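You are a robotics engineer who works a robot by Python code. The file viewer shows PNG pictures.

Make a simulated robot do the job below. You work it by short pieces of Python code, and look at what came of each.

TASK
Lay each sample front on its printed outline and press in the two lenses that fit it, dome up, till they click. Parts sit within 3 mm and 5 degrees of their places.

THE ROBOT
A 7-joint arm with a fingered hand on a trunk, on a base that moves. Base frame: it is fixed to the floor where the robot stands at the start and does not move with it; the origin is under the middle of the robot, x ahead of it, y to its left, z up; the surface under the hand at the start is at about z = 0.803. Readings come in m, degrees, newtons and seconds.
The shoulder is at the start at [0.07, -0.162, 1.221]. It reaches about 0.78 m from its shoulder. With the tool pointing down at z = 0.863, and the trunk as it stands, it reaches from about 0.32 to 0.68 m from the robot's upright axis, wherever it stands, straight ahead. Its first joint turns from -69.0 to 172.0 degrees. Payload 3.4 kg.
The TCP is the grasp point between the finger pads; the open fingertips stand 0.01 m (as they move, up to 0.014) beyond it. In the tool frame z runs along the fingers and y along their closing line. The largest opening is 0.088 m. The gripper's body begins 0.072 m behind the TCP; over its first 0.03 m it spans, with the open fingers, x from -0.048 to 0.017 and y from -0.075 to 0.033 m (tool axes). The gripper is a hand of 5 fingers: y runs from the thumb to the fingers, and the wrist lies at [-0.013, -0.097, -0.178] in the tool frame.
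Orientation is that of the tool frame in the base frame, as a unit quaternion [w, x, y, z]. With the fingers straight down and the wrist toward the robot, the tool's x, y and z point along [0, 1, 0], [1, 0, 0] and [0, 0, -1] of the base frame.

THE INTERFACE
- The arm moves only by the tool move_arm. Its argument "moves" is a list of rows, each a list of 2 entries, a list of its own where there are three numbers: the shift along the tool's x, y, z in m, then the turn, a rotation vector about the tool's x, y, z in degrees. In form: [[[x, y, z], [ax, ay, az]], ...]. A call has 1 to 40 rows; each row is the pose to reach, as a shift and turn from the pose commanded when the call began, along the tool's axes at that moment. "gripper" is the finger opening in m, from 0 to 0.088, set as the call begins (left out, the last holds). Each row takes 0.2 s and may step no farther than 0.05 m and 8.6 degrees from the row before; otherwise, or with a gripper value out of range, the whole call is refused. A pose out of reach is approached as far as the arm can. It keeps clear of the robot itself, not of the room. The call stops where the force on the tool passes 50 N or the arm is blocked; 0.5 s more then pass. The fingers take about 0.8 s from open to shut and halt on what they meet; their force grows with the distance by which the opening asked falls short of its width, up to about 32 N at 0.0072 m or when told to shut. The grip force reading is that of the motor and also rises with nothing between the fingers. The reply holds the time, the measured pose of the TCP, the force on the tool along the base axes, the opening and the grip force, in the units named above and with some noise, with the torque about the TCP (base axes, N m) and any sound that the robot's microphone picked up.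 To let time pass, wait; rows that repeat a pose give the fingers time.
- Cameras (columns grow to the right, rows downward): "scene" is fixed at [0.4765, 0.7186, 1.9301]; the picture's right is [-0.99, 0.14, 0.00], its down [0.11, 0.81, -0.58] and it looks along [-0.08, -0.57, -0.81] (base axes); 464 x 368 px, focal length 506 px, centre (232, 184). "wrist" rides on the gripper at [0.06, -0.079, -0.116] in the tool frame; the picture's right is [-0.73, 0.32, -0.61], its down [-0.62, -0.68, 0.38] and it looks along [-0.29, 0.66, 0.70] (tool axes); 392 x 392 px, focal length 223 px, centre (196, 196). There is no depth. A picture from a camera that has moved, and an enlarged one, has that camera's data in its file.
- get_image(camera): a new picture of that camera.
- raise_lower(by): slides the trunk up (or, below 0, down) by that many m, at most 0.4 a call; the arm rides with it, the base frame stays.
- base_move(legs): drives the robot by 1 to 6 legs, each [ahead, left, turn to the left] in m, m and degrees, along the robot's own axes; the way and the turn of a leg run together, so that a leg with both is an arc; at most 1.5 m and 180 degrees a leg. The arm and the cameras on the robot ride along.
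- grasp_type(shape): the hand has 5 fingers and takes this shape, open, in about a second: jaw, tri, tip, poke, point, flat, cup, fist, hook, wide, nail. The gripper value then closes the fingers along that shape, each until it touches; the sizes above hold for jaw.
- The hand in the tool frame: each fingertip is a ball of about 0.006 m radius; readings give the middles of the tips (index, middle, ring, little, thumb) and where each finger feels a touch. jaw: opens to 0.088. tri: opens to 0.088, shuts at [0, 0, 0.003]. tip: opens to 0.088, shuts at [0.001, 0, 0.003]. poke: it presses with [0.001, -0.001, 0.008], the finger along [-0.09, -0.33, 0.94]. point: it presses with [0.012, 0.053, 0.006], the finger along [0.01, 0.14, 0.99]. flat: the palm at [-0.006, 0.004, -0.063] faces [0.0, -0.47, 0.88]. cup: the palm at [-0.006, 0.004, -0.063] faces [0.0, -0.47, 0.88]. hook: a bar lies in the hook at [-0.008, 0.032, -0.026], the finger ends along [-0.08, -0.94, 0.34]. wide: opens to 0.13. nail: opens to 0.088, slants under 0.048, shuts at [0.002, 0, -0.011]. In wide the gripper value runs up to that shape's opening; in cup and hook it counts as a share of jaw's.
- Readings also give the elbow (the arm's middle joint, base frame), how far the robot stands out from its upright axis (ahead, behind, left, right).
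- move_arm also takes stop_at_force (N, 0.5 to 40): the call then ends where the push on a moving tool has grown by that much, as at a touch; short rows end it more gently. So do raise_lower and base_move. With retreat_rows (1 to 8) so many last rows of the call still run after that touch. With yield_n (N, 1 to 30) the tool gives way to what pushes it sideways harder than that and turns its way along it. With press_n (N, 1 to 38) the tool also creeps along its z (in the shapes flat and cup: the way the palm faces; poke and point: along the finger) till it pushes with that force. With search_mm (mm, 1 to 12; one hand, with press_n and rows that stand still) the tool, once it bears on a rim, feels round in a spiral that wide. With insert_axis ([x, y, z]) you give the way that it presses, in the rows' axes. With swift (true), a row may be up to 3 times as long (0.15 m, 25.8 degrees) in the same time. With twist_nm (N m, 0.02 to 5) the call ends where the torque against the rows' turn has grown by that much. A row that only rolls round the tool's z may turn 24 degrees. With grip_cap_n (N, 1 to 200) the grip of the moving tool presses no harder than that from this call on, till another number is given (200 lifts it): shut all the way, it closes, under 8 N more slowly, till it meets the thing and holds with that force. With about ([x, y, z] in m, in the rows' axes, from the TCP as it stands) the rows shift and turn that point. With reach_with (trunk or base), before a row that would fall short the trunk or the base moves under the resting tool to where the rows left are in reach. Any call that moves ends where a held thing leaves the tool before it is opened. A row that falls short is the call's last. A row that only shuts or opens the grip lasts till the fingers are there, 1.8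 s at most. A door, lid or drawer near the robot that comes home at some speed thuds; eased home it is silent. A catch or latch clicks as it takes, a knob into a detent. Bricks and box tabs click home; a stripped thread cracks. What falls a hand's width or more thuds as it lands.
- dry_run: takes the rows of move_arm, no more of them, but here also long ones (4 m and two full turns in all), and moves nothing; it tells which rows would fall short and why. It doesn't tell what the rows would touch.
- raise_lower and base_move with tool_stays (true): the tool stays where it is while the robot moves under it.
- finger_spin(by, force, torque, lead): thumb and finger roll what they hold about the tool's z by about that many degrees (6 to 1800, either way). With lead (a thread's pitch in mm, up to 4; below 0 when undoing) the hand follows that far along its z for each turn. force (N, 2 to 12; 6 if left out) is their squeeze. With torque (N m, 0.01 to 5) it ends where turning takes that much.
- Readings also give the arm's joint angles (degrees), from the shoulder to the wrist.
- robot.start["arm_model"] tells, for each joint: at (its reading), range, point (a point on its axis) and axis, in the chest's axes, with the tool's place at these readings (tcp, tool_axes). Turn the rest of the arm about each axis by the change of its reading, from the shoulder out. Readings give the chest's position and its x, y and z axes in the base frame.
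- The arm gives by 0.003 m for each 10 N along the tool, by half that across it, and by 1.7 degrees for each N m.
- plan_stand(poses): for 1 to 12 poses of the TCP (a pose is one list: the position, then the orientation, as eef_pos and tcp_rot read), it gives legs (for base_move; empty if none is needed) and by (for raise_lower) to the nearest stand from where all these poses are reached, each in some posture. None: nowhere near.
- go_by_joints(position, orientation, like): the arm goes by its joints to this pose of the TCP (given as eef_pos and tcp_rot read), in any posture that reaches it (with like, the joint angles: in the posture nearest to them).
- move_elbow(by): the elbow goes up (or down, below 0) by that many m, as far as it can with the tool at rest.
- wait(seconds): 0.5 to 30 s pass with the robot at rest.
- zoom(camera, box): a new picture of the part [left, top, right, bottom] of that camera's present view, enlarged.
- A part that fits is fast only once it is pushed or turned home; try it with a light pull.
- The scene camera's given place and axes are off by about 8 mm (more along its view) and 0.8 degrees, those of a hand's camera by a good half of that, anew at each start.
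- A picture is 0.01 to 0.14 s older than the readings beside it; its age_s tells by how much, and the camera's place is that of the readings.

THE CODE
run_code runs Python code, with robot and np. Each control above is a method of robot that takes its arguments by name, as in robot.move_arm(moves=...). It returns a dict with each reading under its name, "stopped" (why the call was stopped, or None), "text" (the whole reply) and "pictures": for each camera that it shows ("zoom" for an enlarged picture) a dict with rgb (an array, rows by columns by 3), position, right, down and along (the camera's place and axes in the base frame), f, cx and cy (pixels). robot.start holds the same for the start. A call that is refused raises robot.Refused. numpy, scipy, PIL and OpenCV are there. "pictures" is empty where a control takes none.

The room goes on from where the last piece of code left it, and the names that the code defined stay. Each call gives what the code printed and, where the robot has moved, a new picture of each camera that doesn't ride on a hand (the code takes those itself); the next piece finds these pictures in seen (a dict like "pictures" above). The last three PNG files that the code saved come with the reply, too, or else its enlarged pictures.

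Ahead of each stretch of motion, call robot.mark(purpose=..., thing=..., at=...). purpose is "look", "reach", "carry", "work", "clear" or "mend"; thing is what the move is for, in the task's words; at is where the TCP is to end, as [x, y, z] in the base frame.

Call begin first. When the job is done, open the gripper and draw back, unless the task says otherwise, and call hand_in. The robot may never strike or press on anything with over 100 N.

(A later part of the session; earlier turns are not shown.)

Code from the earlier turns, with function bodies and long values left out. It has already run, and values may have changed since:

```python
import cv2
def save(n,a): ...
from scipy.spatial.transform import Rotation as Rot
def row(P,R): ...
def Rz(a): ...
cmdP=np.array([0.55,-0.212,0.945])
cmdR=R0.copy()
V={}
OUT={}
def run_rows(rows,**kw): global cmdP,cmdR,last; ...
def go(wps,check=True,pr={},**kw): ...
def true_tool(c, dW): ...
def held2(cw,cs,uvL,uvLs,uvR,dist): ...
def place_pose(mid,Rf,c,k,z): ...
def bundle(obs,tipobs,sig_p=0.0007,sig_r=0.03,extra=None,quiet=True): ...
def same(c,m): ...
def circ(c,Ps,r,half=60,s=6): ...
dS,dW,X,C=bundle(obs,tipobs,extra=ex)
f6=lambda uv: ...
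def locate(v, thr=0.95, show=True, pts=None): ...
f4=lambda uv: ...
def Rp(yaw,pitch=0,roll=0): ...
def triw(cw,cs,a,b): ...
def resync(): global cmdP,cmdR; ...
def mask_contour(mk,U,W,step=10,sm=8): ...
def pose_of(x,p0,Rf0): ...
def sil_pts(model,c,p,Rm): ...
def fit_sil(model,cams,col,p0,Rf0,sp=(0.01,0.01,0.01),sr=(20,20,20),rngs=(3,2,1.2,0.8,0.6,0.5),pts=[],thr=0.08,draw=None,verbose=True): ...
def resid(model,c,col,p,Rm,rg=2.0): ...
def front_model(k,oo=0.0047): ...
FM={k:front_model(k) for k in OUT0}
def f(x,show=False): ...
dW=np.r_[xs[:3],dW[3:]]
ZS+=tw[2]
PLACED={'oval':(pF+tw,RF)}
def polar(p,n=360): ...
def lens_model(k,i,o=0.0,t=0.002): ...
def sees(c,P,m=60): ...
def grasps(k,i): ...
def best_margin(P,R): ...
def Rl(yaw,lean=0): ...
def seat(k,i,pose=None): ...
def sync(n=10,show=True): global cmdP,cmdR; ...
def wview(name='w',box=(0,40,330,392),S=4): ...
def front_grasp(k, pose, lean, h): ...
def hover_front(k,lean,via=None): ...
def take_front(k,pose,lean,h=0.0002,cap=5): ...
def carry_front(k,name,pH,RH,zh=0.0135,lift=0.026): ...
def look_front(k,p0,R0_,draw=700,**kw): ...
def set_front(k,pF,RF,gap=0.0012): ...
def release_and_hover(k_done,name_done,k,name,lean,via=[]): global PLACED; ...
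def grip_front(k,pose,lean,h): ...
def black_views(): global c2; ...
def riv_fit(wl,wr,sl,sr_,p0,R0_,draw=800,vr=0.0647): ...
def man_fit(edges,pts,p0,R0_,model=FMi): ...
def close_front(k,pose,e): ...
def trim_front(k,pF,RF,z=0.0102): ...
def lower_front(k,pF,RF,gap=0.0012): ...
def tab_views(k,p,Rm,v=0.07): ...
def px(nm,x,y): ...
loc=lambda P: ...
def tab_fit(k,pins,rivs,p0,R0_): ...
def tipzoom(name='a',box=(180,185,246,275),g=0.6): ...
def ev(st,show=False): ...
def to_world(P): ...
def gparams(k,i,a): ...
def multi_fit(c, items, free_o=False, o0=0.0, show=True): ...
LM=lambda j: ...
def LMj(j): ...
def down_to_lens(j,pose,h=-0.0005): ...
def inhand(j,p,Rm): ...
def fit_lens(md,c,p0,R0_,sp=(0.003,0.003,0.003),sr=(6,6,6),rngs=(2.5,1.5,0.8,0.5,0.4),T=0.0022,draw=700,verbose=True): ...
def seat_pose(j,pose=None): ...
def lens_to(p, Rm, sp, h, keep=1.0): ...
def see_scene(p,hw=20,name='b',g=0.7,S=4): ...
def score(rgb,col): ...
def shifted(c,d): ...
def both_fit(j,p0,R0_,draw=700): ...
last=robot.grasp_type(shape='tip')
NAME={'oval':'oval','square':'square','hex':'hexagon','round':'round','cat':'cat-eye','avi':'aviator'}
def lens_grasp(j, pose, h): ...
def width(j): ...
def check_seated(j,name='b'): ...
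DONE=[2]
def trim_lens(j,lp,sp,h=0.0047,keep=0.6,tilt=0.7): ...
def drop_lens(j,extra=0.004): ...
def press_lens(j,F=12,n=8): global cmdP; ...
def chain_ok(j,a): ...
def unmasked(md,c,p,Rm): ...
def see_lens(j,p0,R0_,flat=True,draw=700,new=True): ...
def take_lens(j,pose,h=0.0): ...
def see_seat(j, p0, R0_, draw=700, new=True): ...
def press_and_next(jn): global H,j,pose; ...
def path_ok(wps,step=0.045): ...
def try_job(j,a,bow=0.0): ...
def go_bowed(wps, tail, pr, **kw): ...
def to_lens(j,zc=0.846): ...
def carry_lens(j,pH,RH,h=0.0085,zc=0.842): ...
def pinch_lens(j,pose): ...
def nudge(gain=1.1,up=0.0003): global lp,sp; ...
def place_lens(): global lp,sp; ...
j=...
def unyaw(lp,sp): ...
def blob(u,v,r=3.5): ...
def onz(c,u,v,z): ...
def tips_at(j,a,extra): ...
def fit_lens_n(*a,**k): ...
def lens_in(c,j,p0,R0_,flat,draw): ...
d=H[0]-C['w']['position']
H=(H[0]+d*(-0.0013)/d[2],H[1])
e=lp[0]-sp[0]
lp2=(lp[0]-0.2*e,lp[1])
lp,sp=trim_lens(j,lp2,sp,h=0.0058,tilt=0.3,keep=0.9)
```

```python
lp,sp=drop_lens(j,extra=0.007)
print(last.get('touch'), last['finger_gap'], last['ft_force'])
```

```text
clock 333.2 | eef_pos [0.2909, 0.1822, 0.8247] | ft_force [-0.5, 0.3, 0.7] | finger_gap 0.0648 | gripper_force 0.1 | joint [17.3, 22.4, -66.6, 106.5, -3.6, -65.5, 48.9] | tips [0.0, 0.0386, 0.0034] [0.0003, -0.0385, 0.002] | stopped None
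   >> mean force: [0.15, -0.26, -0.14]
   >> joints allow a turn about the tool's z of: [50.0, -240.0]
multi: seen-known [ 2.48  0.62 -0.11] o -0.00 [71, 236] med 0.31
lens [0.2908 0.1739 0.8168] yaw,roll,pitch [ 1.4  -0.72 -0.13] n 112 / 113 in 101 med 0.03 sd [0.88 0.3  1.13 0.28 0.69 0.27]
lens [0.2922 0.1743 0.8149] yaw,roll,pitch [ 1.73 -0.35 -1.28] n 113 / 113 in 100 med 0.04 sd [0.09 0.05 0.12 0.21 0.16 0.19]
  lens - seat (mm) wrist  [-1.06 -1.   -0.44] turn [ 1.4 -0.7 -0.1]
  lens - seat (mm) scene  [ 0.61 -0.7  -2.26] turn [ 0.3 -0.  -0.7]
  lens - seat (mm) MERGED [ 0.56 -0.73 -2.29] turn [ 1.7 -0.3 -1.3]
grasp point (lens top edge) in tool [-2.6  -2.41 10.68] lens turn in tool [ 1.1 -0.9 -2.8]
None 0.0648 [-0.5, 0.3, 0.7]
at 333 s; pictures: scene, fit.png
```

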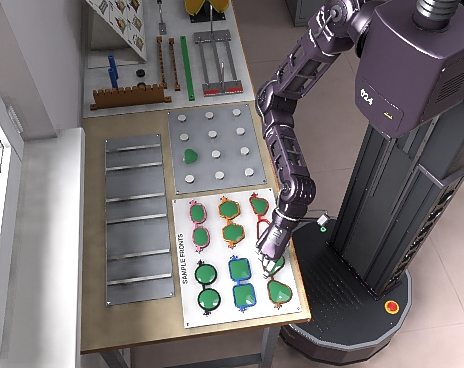

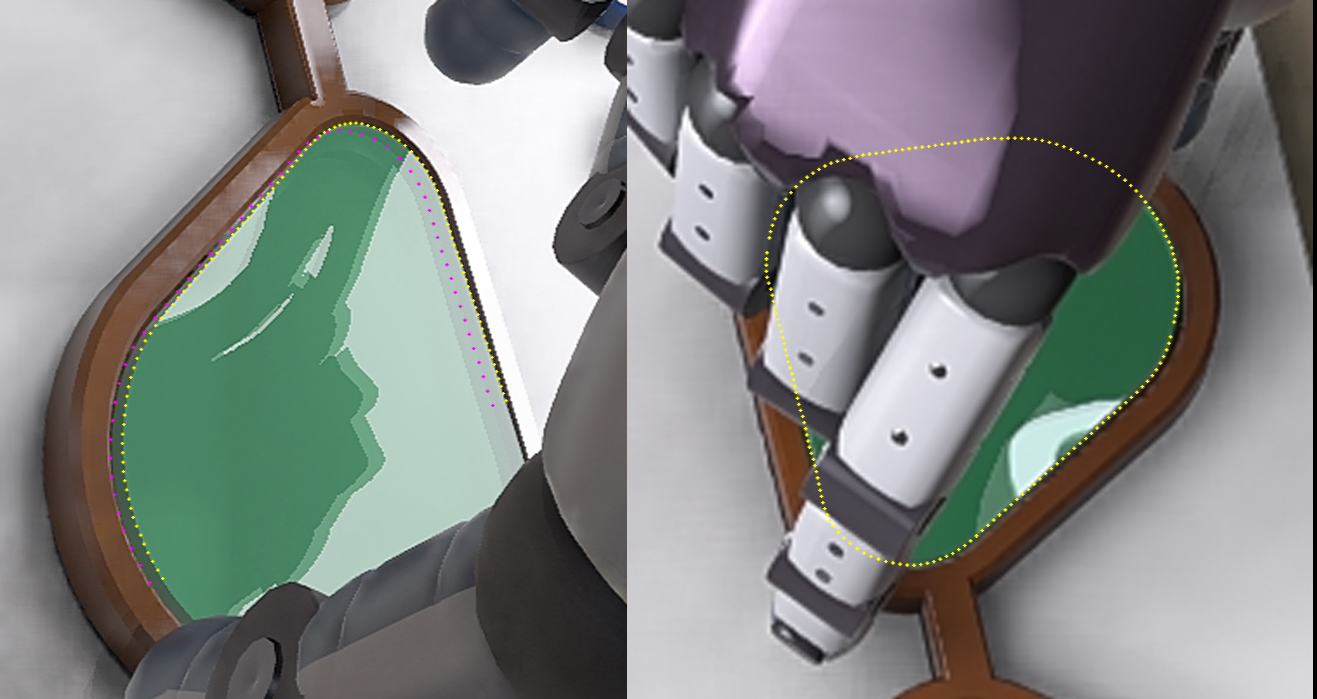

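```python
print(try_job(3,105))
ok=press_lens(j); print('SNAPPED' if ok else 'NO SNAP')
if ok:
    DONE.append(j); jp=j; j=3; pose=to_lens(j); check_seated(jp)
    print(pose[0],Rot.from_matrix(pose[1]).as_euler('ZXY',degrees=True))
```

```text
(22, 'every row is in reach')
clock 333.8 | eef_pos [0.2952, 0.1765, 0.8275] | ft_force [-0.3, -0.2, 0.8] | finger_gap 0.0648 | gripper_force 0.0 | joint [17.2, 23.6, -66.2, 107.8, -2.9, -65.6, 48.7] | tips [0.0, 0.0386, 0.0034] [0.0003, -0.0385, 0.002] | stopped None
   >> joints allow a turn about the tool's z of: [50.0, -240.0]
clock 338.1 | eef_pos [0.2955, 0.1779, 0.8201] | ft_force [1.5, -0.7, 11.8] | finger_gap 0.003 | gripper_force 3.6 | joint [16.9, 23.1, -66.2, 105.8, -3.6, -63.8, 48.8] | tips [0.0031, -0.0066, -0.0014] [-0.0038, 0.0038, -0.0035] | stopped None
   >> mean force: [-0.24, -0.33, 10.16]
   >> touch: [[0.0043, -0.005, 0.0019], -, -, -, [-0.0013, 0.0021, 0.0014]]
   >> joints allow a turn about the tool's z of: [50.0, -230.0]
   >> heard: snap
SNAPPED
clock 339.0 | eef_pos [0.2963, 0.1744, 0.8314] | ft_force [0.1, -0.4, 0.5] | finger_gap 0.0086 | gripper_force 0.0 | joint [17.3, 23.7, -65.7, 108.6, -2.4, -66.5, 48.0] | tips [0.0004, 0.0118, 0.0037] [0.0, -0.0108, 0.0034] | stopped None
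   >> joints allow a turn about the tool's z of: [50.0, -240.0]
sync: change [ 1.0614  0.1699 -1.8086] [-0.1441  0.0067  0.0034] reading-cmd [ 1.4473 -1.5255  0.1086] rms 0.80
bow 0 14 rows
clock 342.3 | eef_pos [0.4558, -0.187, 0.829] | ft_force [1.6, -0.8, -0.3] | finger_gap 0.0554 | gripper_force 0.1 | joint [39.4, 64.3, -77.8, 61.7, 132.2, -61.9, -120.1] | tips [0.0004, 0.0324, 0.0032] [-0.0003, -0.0332, 0.0032] | stopped None
   >> joints allow a turn about the tool's z of: [90.0, -90.0]
sync: change [-0.1118 -0.0496 -1.715 ] [ 0.167  -0.3123 -0.0576] reading-cmd [ 0.4871 -1.7786 -0.9008] rms 0.96
tool by camera - cmd (mm) [-1.4636 -2.5978 -1.7494] deg [ 0.4796  0.4414 -0.2116] | reading-cmd [ 0.4871 -1.7786 -0.9008] [ 0.5361  0.2038 -0.1354]
lens [ 0.4555 -0.1825  0.8162] yaw,roll,pitch [10.04 -0.16  0.04] n 148 / 148 in 140 med 0.02 sd [0.04 0.14 0.15 0.12 0.15 0.13]
seen-known [-1.8987 -0.994  -0.6022] elbow [0.3092, -0.3196, 1.1721]
scene: front off [0.23 0.25] lens off seat (as if level with the rim top) [ 1.12 -0.17] yaw 0.8
[ 0.4555 -0.1825  0.8162] [10.0406 -0.1613  0.0442]
at 342 s; pictures: scene, fit.png, b.png
```

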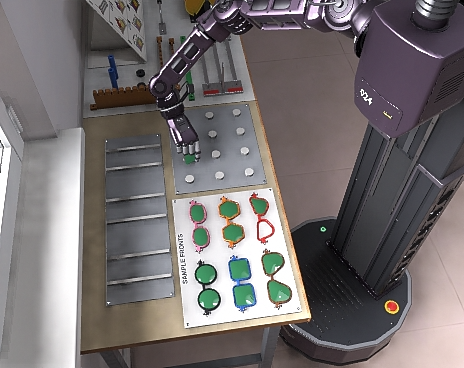

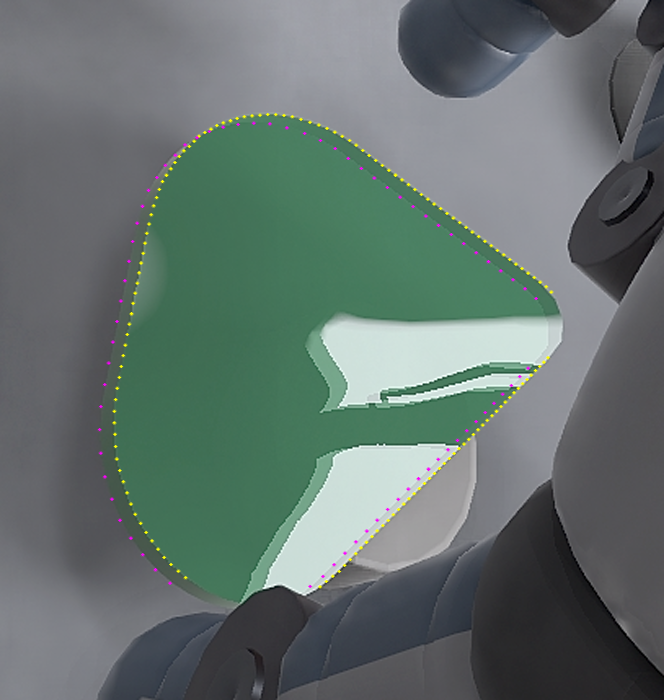

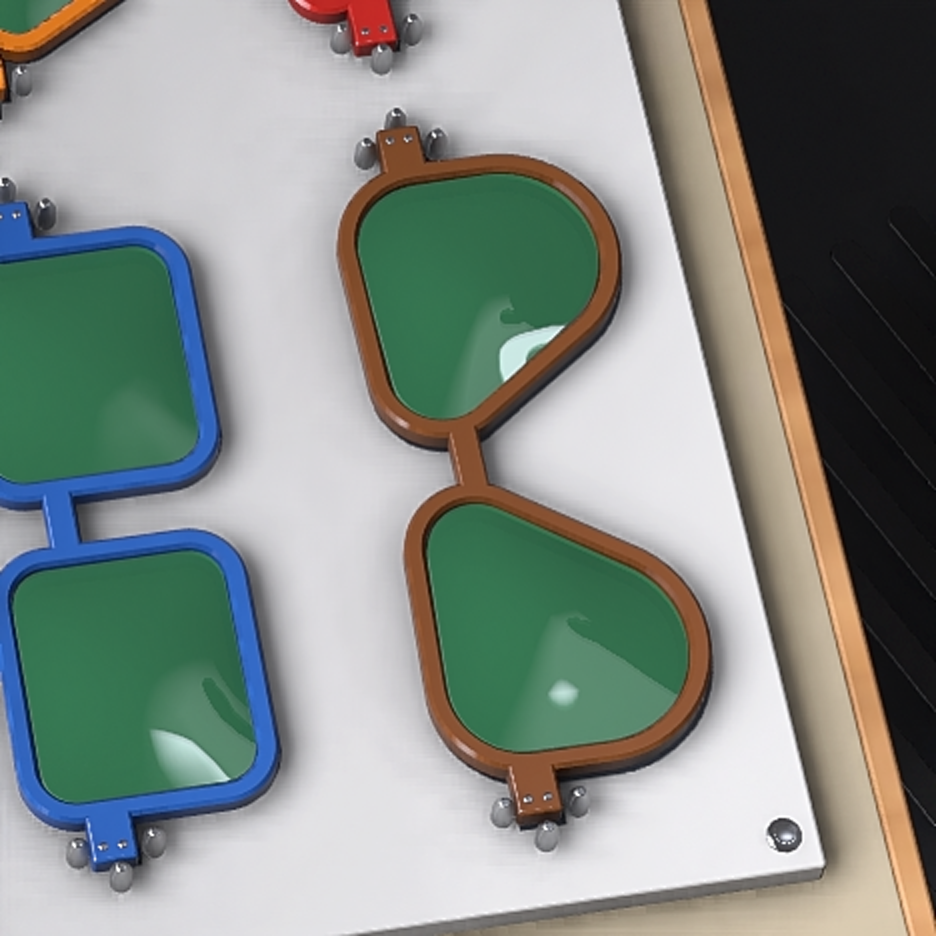

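```python
H=take_lens(j,pose)
print(H is not None, last.get('touch'), last['finger_gap'],width(j))
```

```text
clock 343.8 | eef_pos [0.4544, -0.1839, 0.8183] | ft_force [0.7, 0.4, -0.6] | finger_gap 0.0554 | gripper_force 0.0 | joint [38.9, 62.8, -77.9, 60.2, 131.3, -61.5, -120.5] | tips [0.0004, 0.0324, 0.0032] [-0.0003, -0.0332, 0.0032] | stopped None
   >> joints allow a turn about the tool's z of: [90.0, -90.0]
lens [ 0.4564 -0.1807  0.8167] yaw,roll,pitch [10.16 -0.12 -0.06] n 116 / 116 in 113 med 0.02 sd [0.04 0.14 0.15 0.13 0.16 0.25]
tool - wanted (tool axes, mm) [ 0.81  0.29 -0.48]
clock 345.0 | eef_pos [0.4544, -0.1838, 0.8182] | ft_force [0.1, 0.6, -0.6] | finger_gap 0.0421 | gripper_force 1.9 | joint [38.9, 62.7, -77.9, 60.1, 131.3, -61.5, -120.5] | tips [0.0003, 0.0274, 0.0042] [-0.0002, -0.028, 0.0025] | stopped None
   >> mean force: [-0.12, -0.06, 0.21]
   >> touch: [[0.0, 0.022, 0.0043], -, -, -, [-0.0006, -0.0232, 0.0029]]
   >> joints allow a turn about the tool's z of: [90.0, -90.0]
lens [ 0.4565 -0.1804  0.817 ] yaw,roll,pitch [10.34 -0.08 -0.31] n 77 / 80 in 73 med 0.02 sd [0.05 1.12 1.36 0.5  0.8  0.66]
grasp point (lens top edge) in tool [-0.97 -0.67  1.79] lens turn in tool [ 1.1 -0.   0.1]
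True [[0.0, 0.022, 0.0043], None, None, None, [-0.0006, -0.0232, 0.0029]] 0.0421 0.04508399042855453
at 345 s; pictures: scene, fit.png
```

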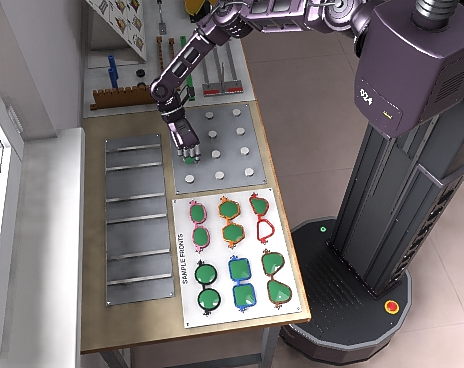

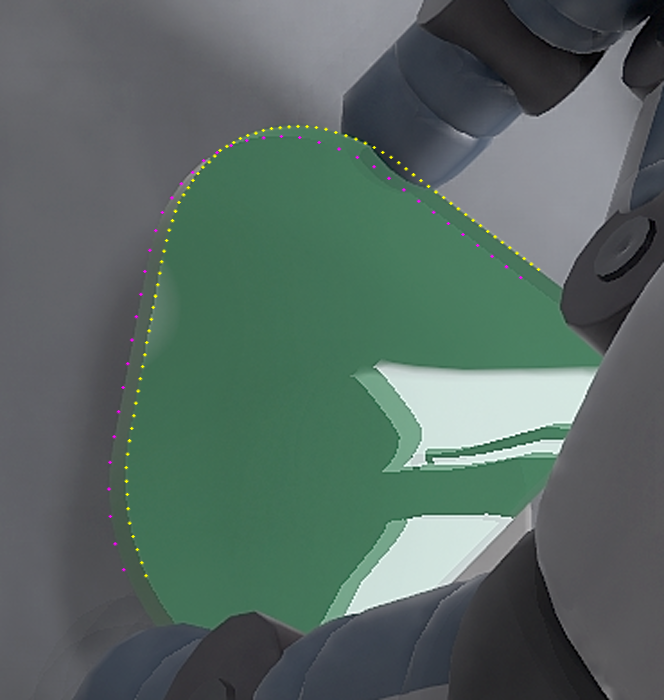

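```python
P,R=true_tool(C['w'],dW); HIN=(R.T@(H[0]-P),R.T@H[1]); IM0=C['w']['rgb'].copy(); print(HIN[0]*1e3)
k='cat'
see_scene(np.r_[OUT[k][0],ZS],hw=39,name='b',g=0.9,S=2)
pp=fit_sil(FM[k],[C['s1']],k,*PLACED[k],sp=(0.001,0.001,0.00005),sr=(0.05,0.05,0.5),rngs=(1.5,1,0.7,0.5),draw=900)
print(PLACED[k][0],pp[0],OUT[k]); PLACED[k]=pp
c=C['s1']; pins=[onz(c,u/2,v/2,0.8185) for u,v in ((496,750),(568,740),(538,770))]
print(np.round(np.array(pins)*1e3,1))
for ex in (0,0.004):
    T=tips_at(3,105,ex); print(ex,np.round(np.array(T)*1e3,1).tolist(),[round(min(np.linalg.norm(t-p[:2]) for p in pins)*1e3,1) for t in T])
```

```text
[-4.4703  2.5813  1.8532]
fit [0.3017 0.0427 0.8156] yaw,roll,pitch [ 0.16  0.06 -0.02] n [453] in 308 med 0.09 sd [0.03 0.05 0.05 0.04 0.05 0.04]
[0.3017 0.0427 0.8156] [0.3017 0.0427 0.8156] (array([0.301 , 0.0422]), np.float64(0.18589695670865436))
[[309.8 115.3 818.5]
 [294.6 115.1 818.5]
 [302.1 121.1 818.5]]
0 [[284.8, 101.2], [299.1, 48.0]] [np.float64(17.0), np.float64(67.3)]
0.004 [[284.3, 103.1], [299.6, 46.0]] [np.float64(15.8), np.float64(69.2)]
at 345 s; pictures: b.png, fit.png
```

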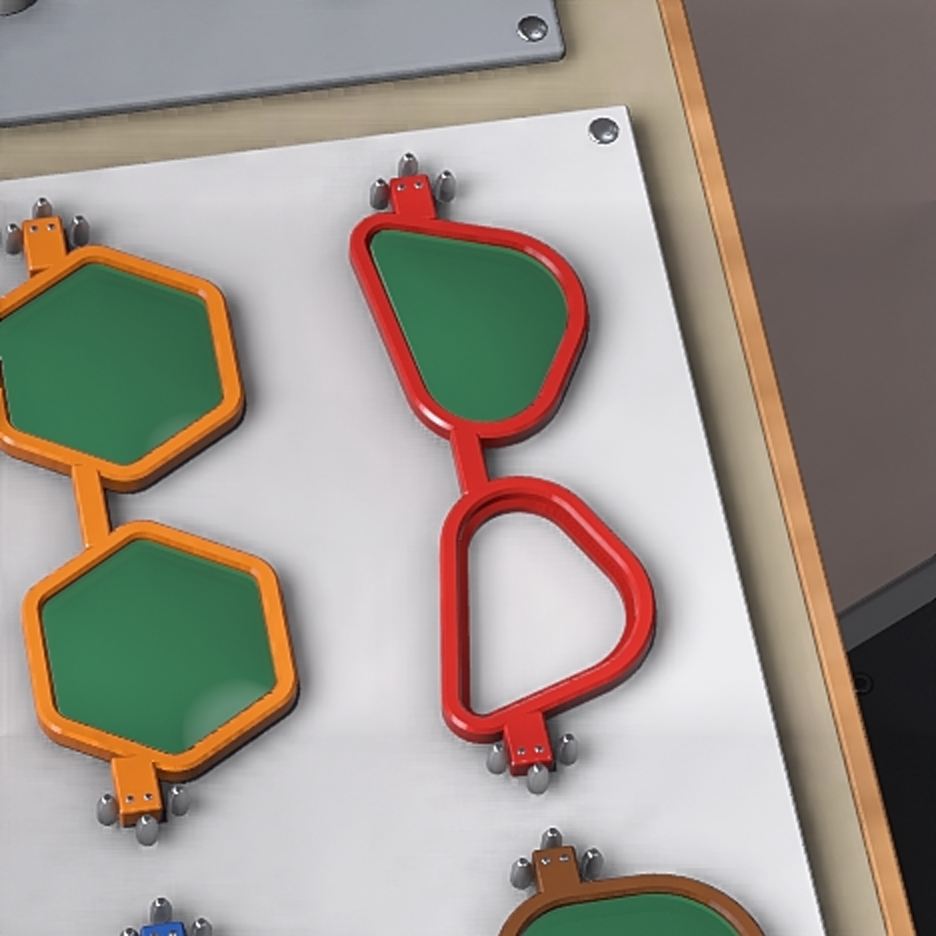

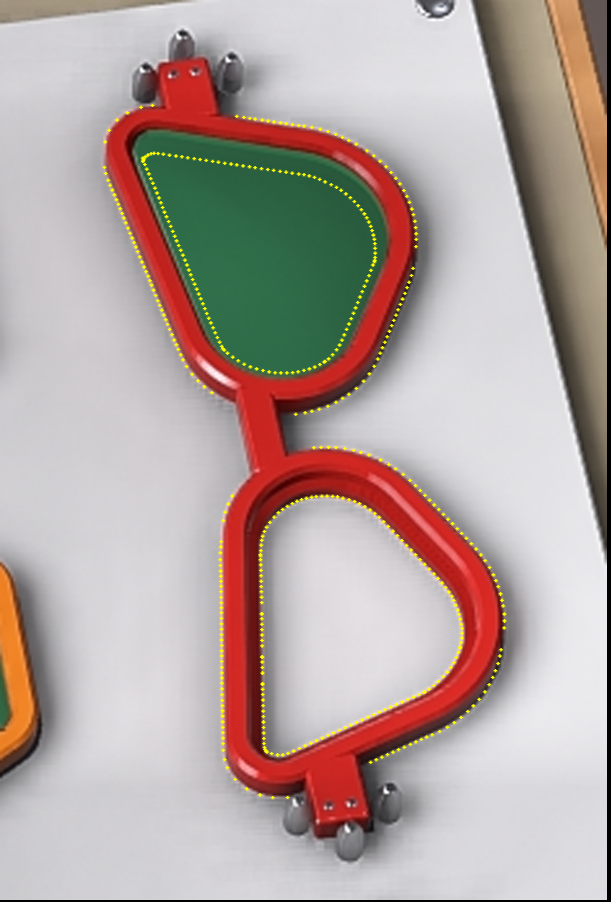

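```python
PLACED['avi']=(np.r_[OUT['avi'][0]+[0.0007,-0.0006],0.8156],Rz(0.0))
lp,sp=carry_lens(j,*H,h=0.0090)
print(last.get('touch'), last['finger_gap'], last['ft_force'])
P,R=true_tool(C['w'],dW); print('by the known place in the hand: lens - seat',(P+R@HIN[0]-sp[0]-[0,0,0.0022])*1e3)
```

```text
bow 0 13 rows
clock 348.0 | eef_pos [0.2895, 0.0771, 0.8297] | ft_force [-0.2, 0.3, -1.2] | finger_gap 0.0425 | gripper_force 2.4 | joint [44.0, 48.6, -94.2, 109.2, 56.7, -29.1, -16.4] | tips [0.0003, 0.0275, 0.0032] [0.0009, -0.0281, 0.0016] | stopped None
   >> touch: [[0.0002, 0.0226, 0.0031], -, -, -, [-0.0016, -0.0235, 0.0018]]
   >> joints allow a turn about the tool's z of: [110.0, -220.0]
tool by camera - cmd (mm) [-2.1781  0.54    2.1467] deg [ 0.1163  0.3565 -0.1841] | reading-cmd [-1.356   2.1667  1.6076] [ 0.0407  0.2935 -0.2728]
multi: seen-known [ 0.49  0.   -0.86] o -0.00 [160, 199] med 0.22
lens [0.2922 0.0809 0.8281] yaw,roll,pitch [0.68 0.15 2.38] n 78 / 81 in 70 med 0.03 sd [0.22 1.12 1.38 0.62 0.79 0.69]
lens [0.292  0.08   0.8291] yaw,roll,pitch [ 0.57 -0.29  2.49] n 78 / 81 in 66 med 0.05 sd [0.06 0.11 0.13 0.22 0.56 0.49]
  lens - seat (mm) wrist  [-2.24  2.27 10.8 ] turn [0.5 0.1 2.4]
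  lens - seat (mm) scene  [-2.24  1.18 11.71] turn [-0.7 -0.5  2.9]
  lens - seat (mm) MERGED [-2.34  1.31 11.8 ] turn [ 0.4 -0.3  2.5]
grasp point (lens top edge) in tool [-1.52 -0.04  1.88] lens turn in tool [ 0.9  2.1 -0.5]
[[0.0002, 0.0226, 0.0031], None, None, None, [-0.0016, -0.0235, 0.0018]] 0.0425 [-0.2, 0.3, -1.2]
by the known place in the hand: lens - seat [-2.6698  0.5291 11.9942]
at 348 s; pictures: scene, fit.png
```

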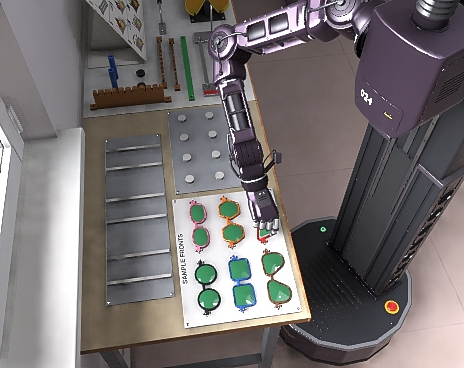

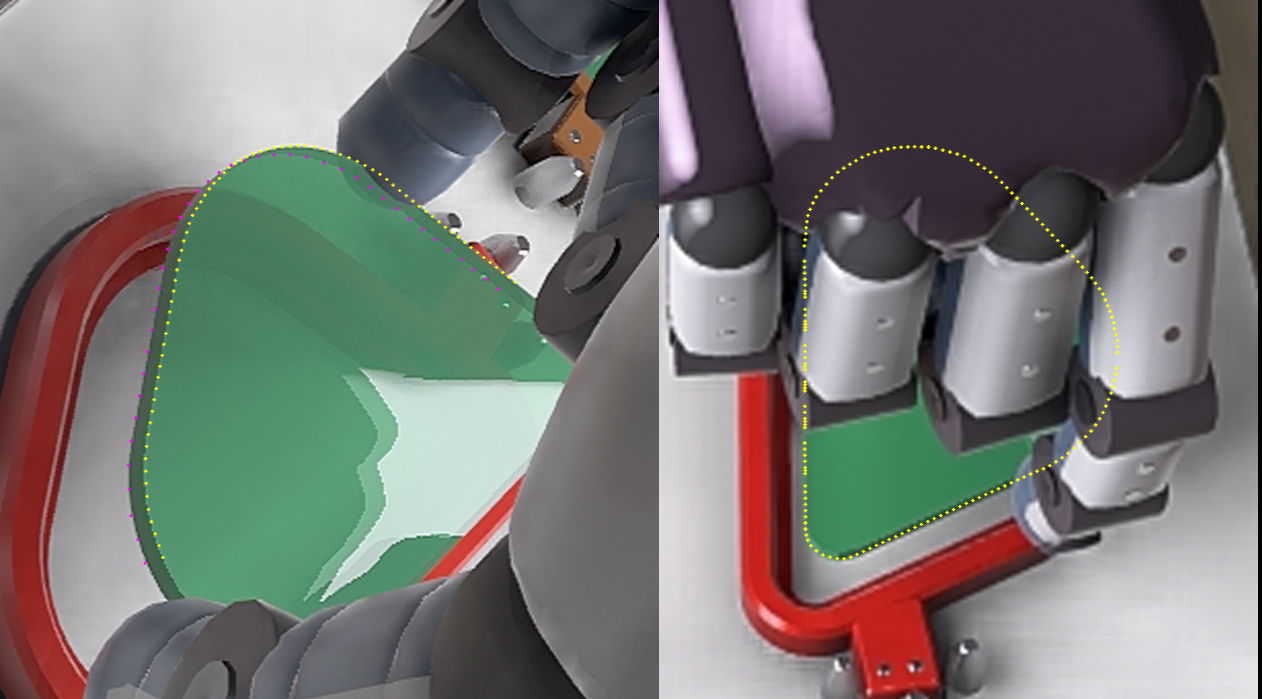

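```python
e=lp[0]-sp[0]; e[2]=0
lp2=(lp[0]-0.3*e,lp[1])
lp,sp=trim_lens(j,lp2,sp,h=0.0062,tilt=0.5,keep=0.9)
print(last.get('touch'), last['finger_gap'], last['ft_force'])
```

```text
clock 348.9 | eef_pos [0.2904, 0.0757, 0.8249] | ft_force [-0.2, -0.4, 0.2] | finger_gap 0.0425 | gripper_force 2.3 | joint [42.7, 48.6, -93.6, 108.7, 53.7, -28.4, -15.7] | tips [0.0003, 0.0275, 0.0032] [0.0009, -0.0281, 0.0016] | stopped None
   >> touch: [[0.0, 0.0231, 0.0027], -, -, -, [-0.0015, -0.0232, 0.0028]]
   >> joints allow a turn about the tool's z of: [120.0, -220.0]
tool by camera - cmd (mm) [-1.0511  0.6829  1.4094] deg [ 0.3243 -0.0283  0.2324] | reading-cmd [-1.7553  1.5996  2.2156] [ 0.3258 -0.0256  0.2432]
multi: seen-known [ 0.32  0.46 -1.54] o -0.00 [151, 209] med 0.21
lens [0.2946 0.0785 0.8243] yaw,roll,pitch [ 0.12 -0.12  0.59] n 79 / 80 in 64 med 0.03 sd [0.26 1.14 1.37 0.6  0.82 0.71]
lens [0.2947 0.0788 0.824 ] yaw,roll,pitch [0.16 0.02 0.54] n 80 / 80 in 62 med 0.03 sd [0.06 0.11 0.13 0.21 0.56 0.49]
  lens - seat (mm) wrist  [ 0.09 -0.12  7.05] turn [-0.  -0.1  0.6]
  lens - seat (mm) scene  [0.38 0.12 6.74] turn [-0.4 -0.1  0.6]
  lens - seat (mm) MERGED [0.32 0.13 6.74] turn [0.  0.  0.5]
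grasp point (lens top edge) in tool [-1.5  -0.05  1.62] lens turn in tool [ 1.1  1.8 -0.1]
[[0.0, 0.0231, 0.0027], None, None, None, [-0.0015, -0.0232, 0.0028]] 0.0425 [-0.2, -0.4, 0.2]
at 349 s; pictures: scene, fit.png
```

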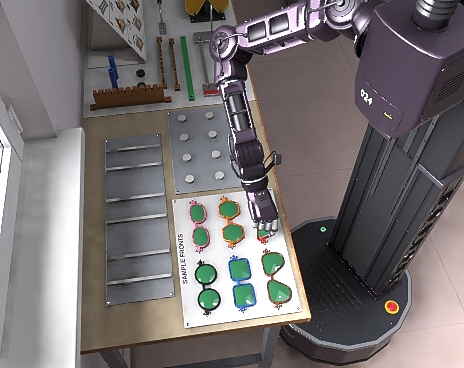

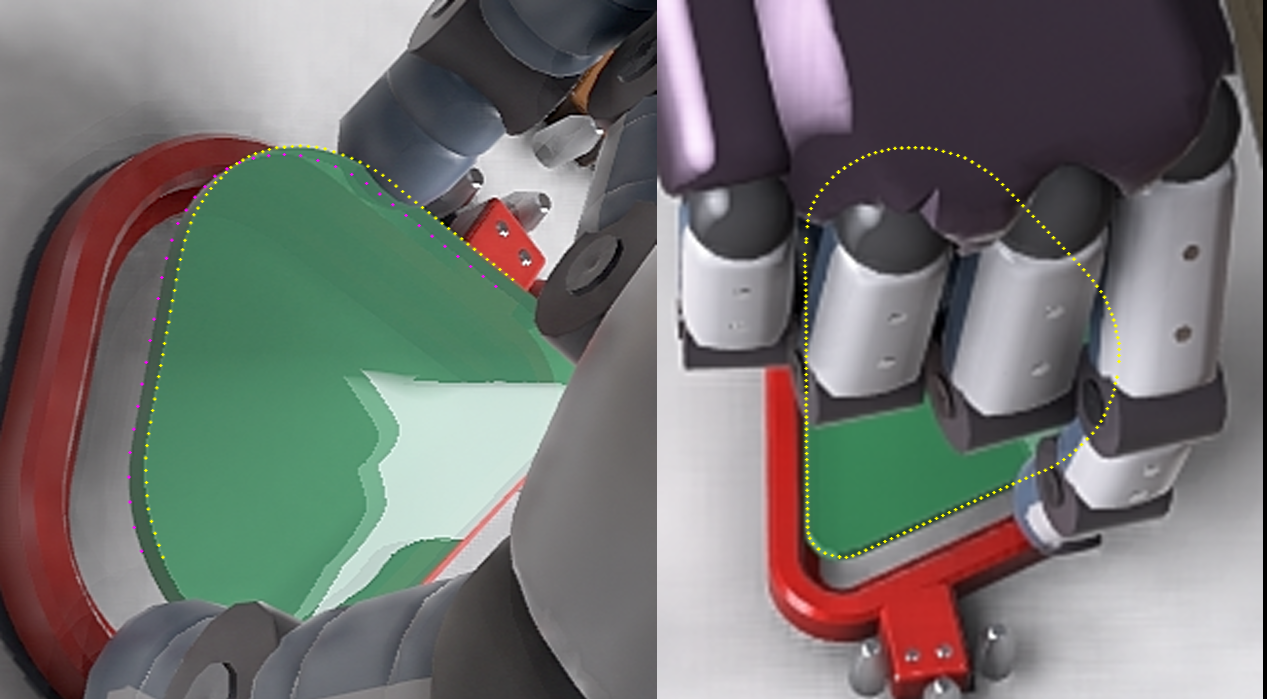

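```python
lp,sp=drop_lens(j,extra=0.004)
print(last.get('touch'), last['finger_gap'], last['ft_force'])
```

```text
clock 350.1 | eef_pos [0.2901, 0.076, 0.8248] | ft_force [-0.1, 0.1, 0.1] | finger_gap 0.0476 | gripper_force 0.0 | joint [42.7, 48.5, -93.6, 108.7, 53.7, -28.5, -15.7] | tips [-0.0008, 0.0299, 0.003] [0.0006, -0.0314, 0.0025] | stopped None
   >> mean force: [0.01, -0.06, -0.06]
   >> joints allow a turn about the tool's z of: [120.0, -220.0]
multi: seen-known [ 0.4   0.38 -1.46] o -0.00 [146, 225] med 0.22
lens [0.2934 0.0758 0.8189] yaw,roll,pitch [-0.96 -2.51 -1.59] n 121 / 121 in 106 med 0.03 sd [0.09 0.24 0.25 0.23 0.34 0.23]
lens [0.294  0.078  0.8163] yaw,roll,pitch [-1.78 -1.36 -2.2 ] n 120 / 120 in 101 med 0.03 sd [0.05 0.1  0.11 0.21 0.3  0.2 ]
  lens - seat (mm) wrist  [-1.11 -2.85  1.66] turn [-1.1 -2.5 -1.6]
  lens - seat (mm) scene  [-0.12 -0.5  -1.01] turn [-0.7 -2.3  0.7]
  lens - seat (mm) MERGED [-0.14 -0.57 -1.03] turn [-1.9 -1.4 -2.2]
grasp point (lens top edge) in tool [-0.81 -1.09  9.18] lens turn in tool [ 3.1 -0.5  1.8]
None 0.0476 [-0.1, 0.1, 0.1]
at 350 s; pictures: scene, fit.png
```

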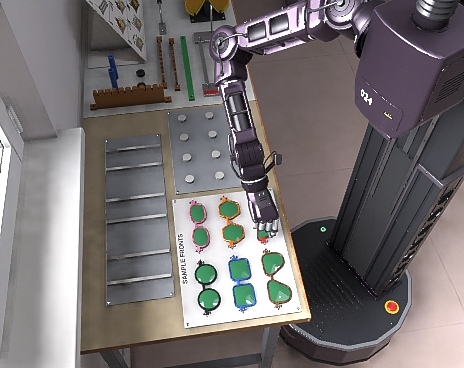

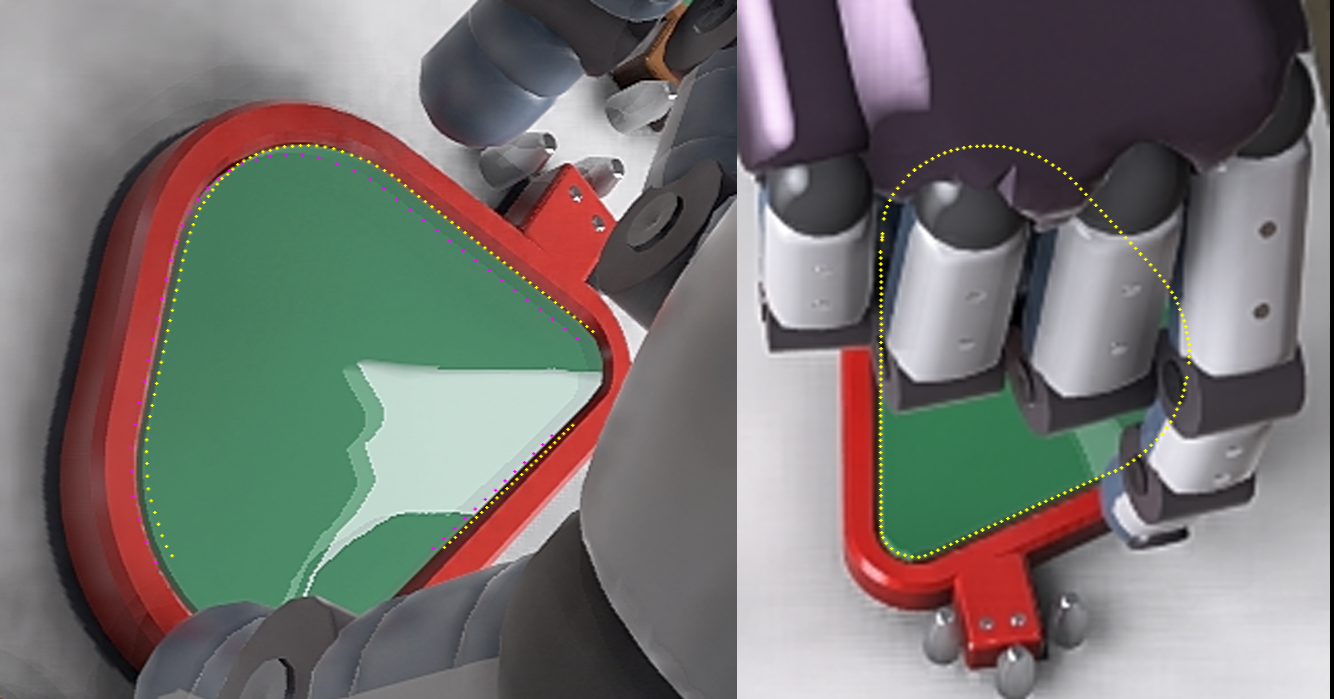

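```python
c=C['w']; p0=sp[0]+[0,0,0.0022-0.0018]
p,Rm=fit_lens(unmasked(LMj(j),c,p0,sp[1]),c,p0,sp[1],sr=(3,3,3),sp=(0.0007,)*3,draw=800,rngs=(0.6,0.4,0.3,0.3))
print((p-sp[0]-[0,0,0.0022])*1e3,Rot.from_matrix(Rm@sp[1].T).as_euler('ZXY',degrees=True))
cw=C['w']; wview(box=(130,150,250,270),S=6); save('a',cv2.resize(C['w']['rgb'],(960,960),interpolation=cv2.INTER_CUBIC)); C['w']=cw
```

```text
lens [0.294  0.0777 0.8171] yaw,roll,pitch [-0.12  1.07 -3.82] n 118 / 119 in 67 med 0.10 sd [0.1  0.3  0.31 0.31 0.52 0.32]
[-0.4562 -0.8848 -0.2003] [-0.2755  1.0773 -3.8187]
at 350 s; pictures: fit.png, a.png
```

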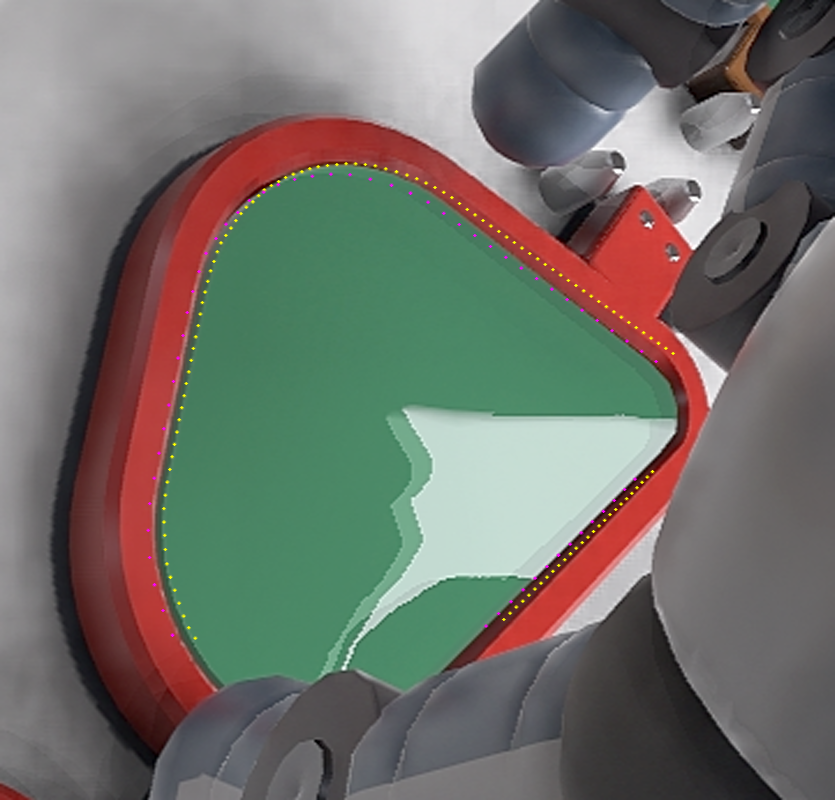

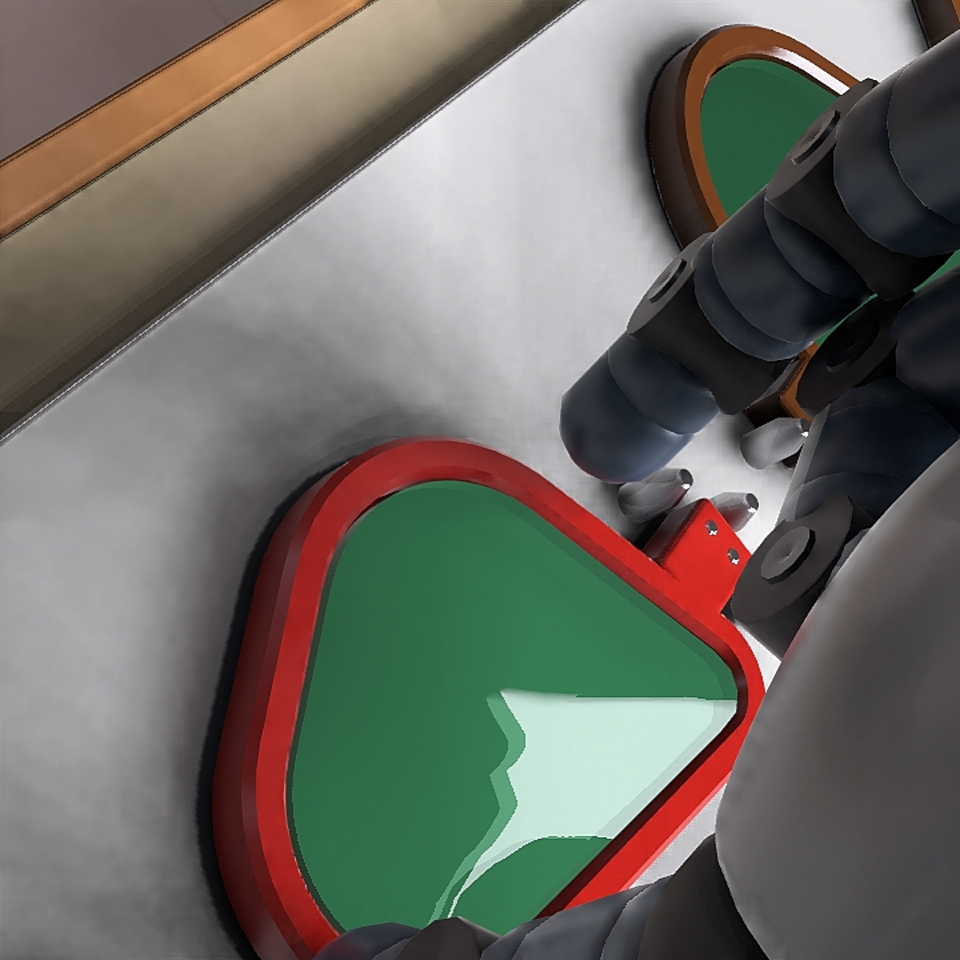

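```python
ok=press_lens(j); print('SNAPPED' if ok else 'NO SNAP')
if ok:
    DONE.append(j)
    PE=np.array([0.285,-0.01,0.95]); z0=last['eef_pos'][2]
    robot.mark(purpose='clear',thing=NAME['cat']+' lens',at=[float(v) for v in PE])
    run_rows([row(np.r_[cmdP[:2],z0+0.005],cmdR),row(np.r_[cmdP[:2],z0+0.014],cmdR)],gripper=0.011); sync()
    go([(np.r_[cmdP[:2],0.865],cmdR),(PE,cmdR)],pr=dict(first=0.016,lastd=0.012),gripper=0.08)
print(DONE)
```

```text
clock 350.8 | eef_pos [0.295, 0.0816, 0.8286] | ft_force [-0.5, 0.1, 0.3] | finger_gap 0.0476 | gripper_force 0.0 | joint [43.6, 47.9, -93.5, 108.5, 54.6, -29.2, -15.6] | tips [-0.0008, 0.0299, 0.003] [0.0006, -0.0314, 0.0025] | stopped None
   >> joints allow a turn about the tool's z of: [120.0, -220.0]
clock 354.6 | eef_pos [0.2942, 0.083, 0.8248] | ft_force [0.1, -1.4, 11.7] | finger_gap 0.0025 | gripper_force 0.1 | joint [43.4, 47.4, -93.6, 107.5, 54.9, -28.6, -16.3] | tips [0.0012, 0.0069, 0.0046] [-0.0003, -0.0065, 0.002] | stopped None
   >> mean force: [-0.46, -2.12, 12.59]
   >> touch: [-, -, -, -, [0.0035, -0.0096, 0.01]]
   >> joints allow a turn about the tool's z of: [120.0, -220.0]
   >> heard: snap
SNAPPED
clock 355.4 | eef_pos [0.2941, 0.0824, 0.8376] | ft_force [-0.8, -0.3, -0.3] | finger_gap 0.0084 | gripper_force 0.1 | joint [43.9, 48.6, -92.7, 110.4, 54.1, -30.6, -14.7] | tips [-0.0001, 0.0113, 0.0038] [-0.0002, -0.0131, 0.0034] | stopped None
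   >> joints allow a turn about the tool's z of: [120.0, -220.0]
sync: change [-0.2018  1.986  -2.1677] [ 0.1326  0.1279 -0.067 ] reading-cmd [-0.8033  0.6848  0.9677] rms 0.75
clock 357.6 | eef_pos [0.2868, -0.0094, 0.949] | ft_force [0.0, 0.5, -0.7] | finger_gap 0.0797 | gripper_force 0.1 | joint [51.8, 74.3, -91.0, 135.0, 67.2, -35.0, -21.7] | tips [-0.0002, 0.0459, 0.0033] [-0.0002, -0.0462, 0.002] | stopped None
   >> joints allow a turn about the tool's z of: [30.0, -200.0]
[2, 11, 1, 5, 9, 0, 7, 10, 6, 4, 8, 3]
at 358 s; pictures: scene
```

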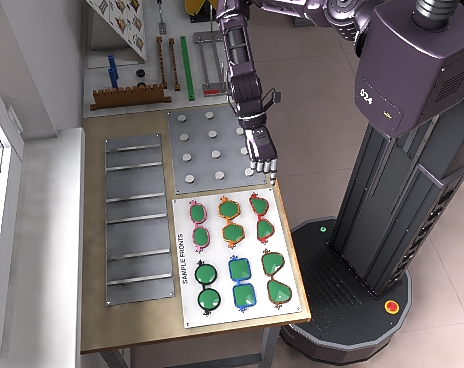

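```python
ims=[]
for k in ('oval','hex','cat','round','square','avi'):
    see_scene(np.r_[OUT[k][0],ZS],hw=39,name=None)
    pp=fit_sil(FM[k],[C['s1']],k,*PLACED[k],sp=(0.001,0.001,0.00005),sr=(0.05,0.05,0.5),rngs=(1.5,1,0.7,0.5),verbose=False)
    print(k,'off its outline (mm)',np.round((pp[0][:2]-OUT[k][0])*1e3,2),'turn %.2f'%(Rot.from_matrix(pp[1]).as_euler('ZXY',degrees=True)[0]-OUT[k][1]))
    a=cv2.resize((255*(V['s1']['rgb']/255.)**0.9).astype(np.uint8),None,fx=2,fy=2,interpolation=cv2.INTER_CUBIC); ims.append(a[90:880,260:760])
save('a',np.hstack(ims[:3])); save('b',np.hstack(ims[3:]))
r=robot.zoom(camera='scene',box=[70,0,330,206]); now=r['pictures']['zoom']['rgb']
st=cv2.resize(robot.start['pictures']['scene']['rgb'][0:206,70:330],(780,618),interpolation=cv2.INTER_CUBIC)
save('c',np.hstack([st,cv2.resize(now,(780,618),interpolation=cv2.INTER_CUBIC)]))
```

```text
oval off its outline (mm) [ 0.67 -0.64] turn 0.00
hex off its outline (mm) [ 0.71 -0.03] turn 0.04
cat off its outline (mm) [0.75 0.08] turn -0.05
round off its outline (mm) [0.54 0.61] turn 0.02
square off its outline (mm) [0.64 0.53] turn -0.09
avi off its outline (mm) [ 0.28 -0.31] turn -0.15
at 358 s; pictures: a.png, b.png, c.png
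```

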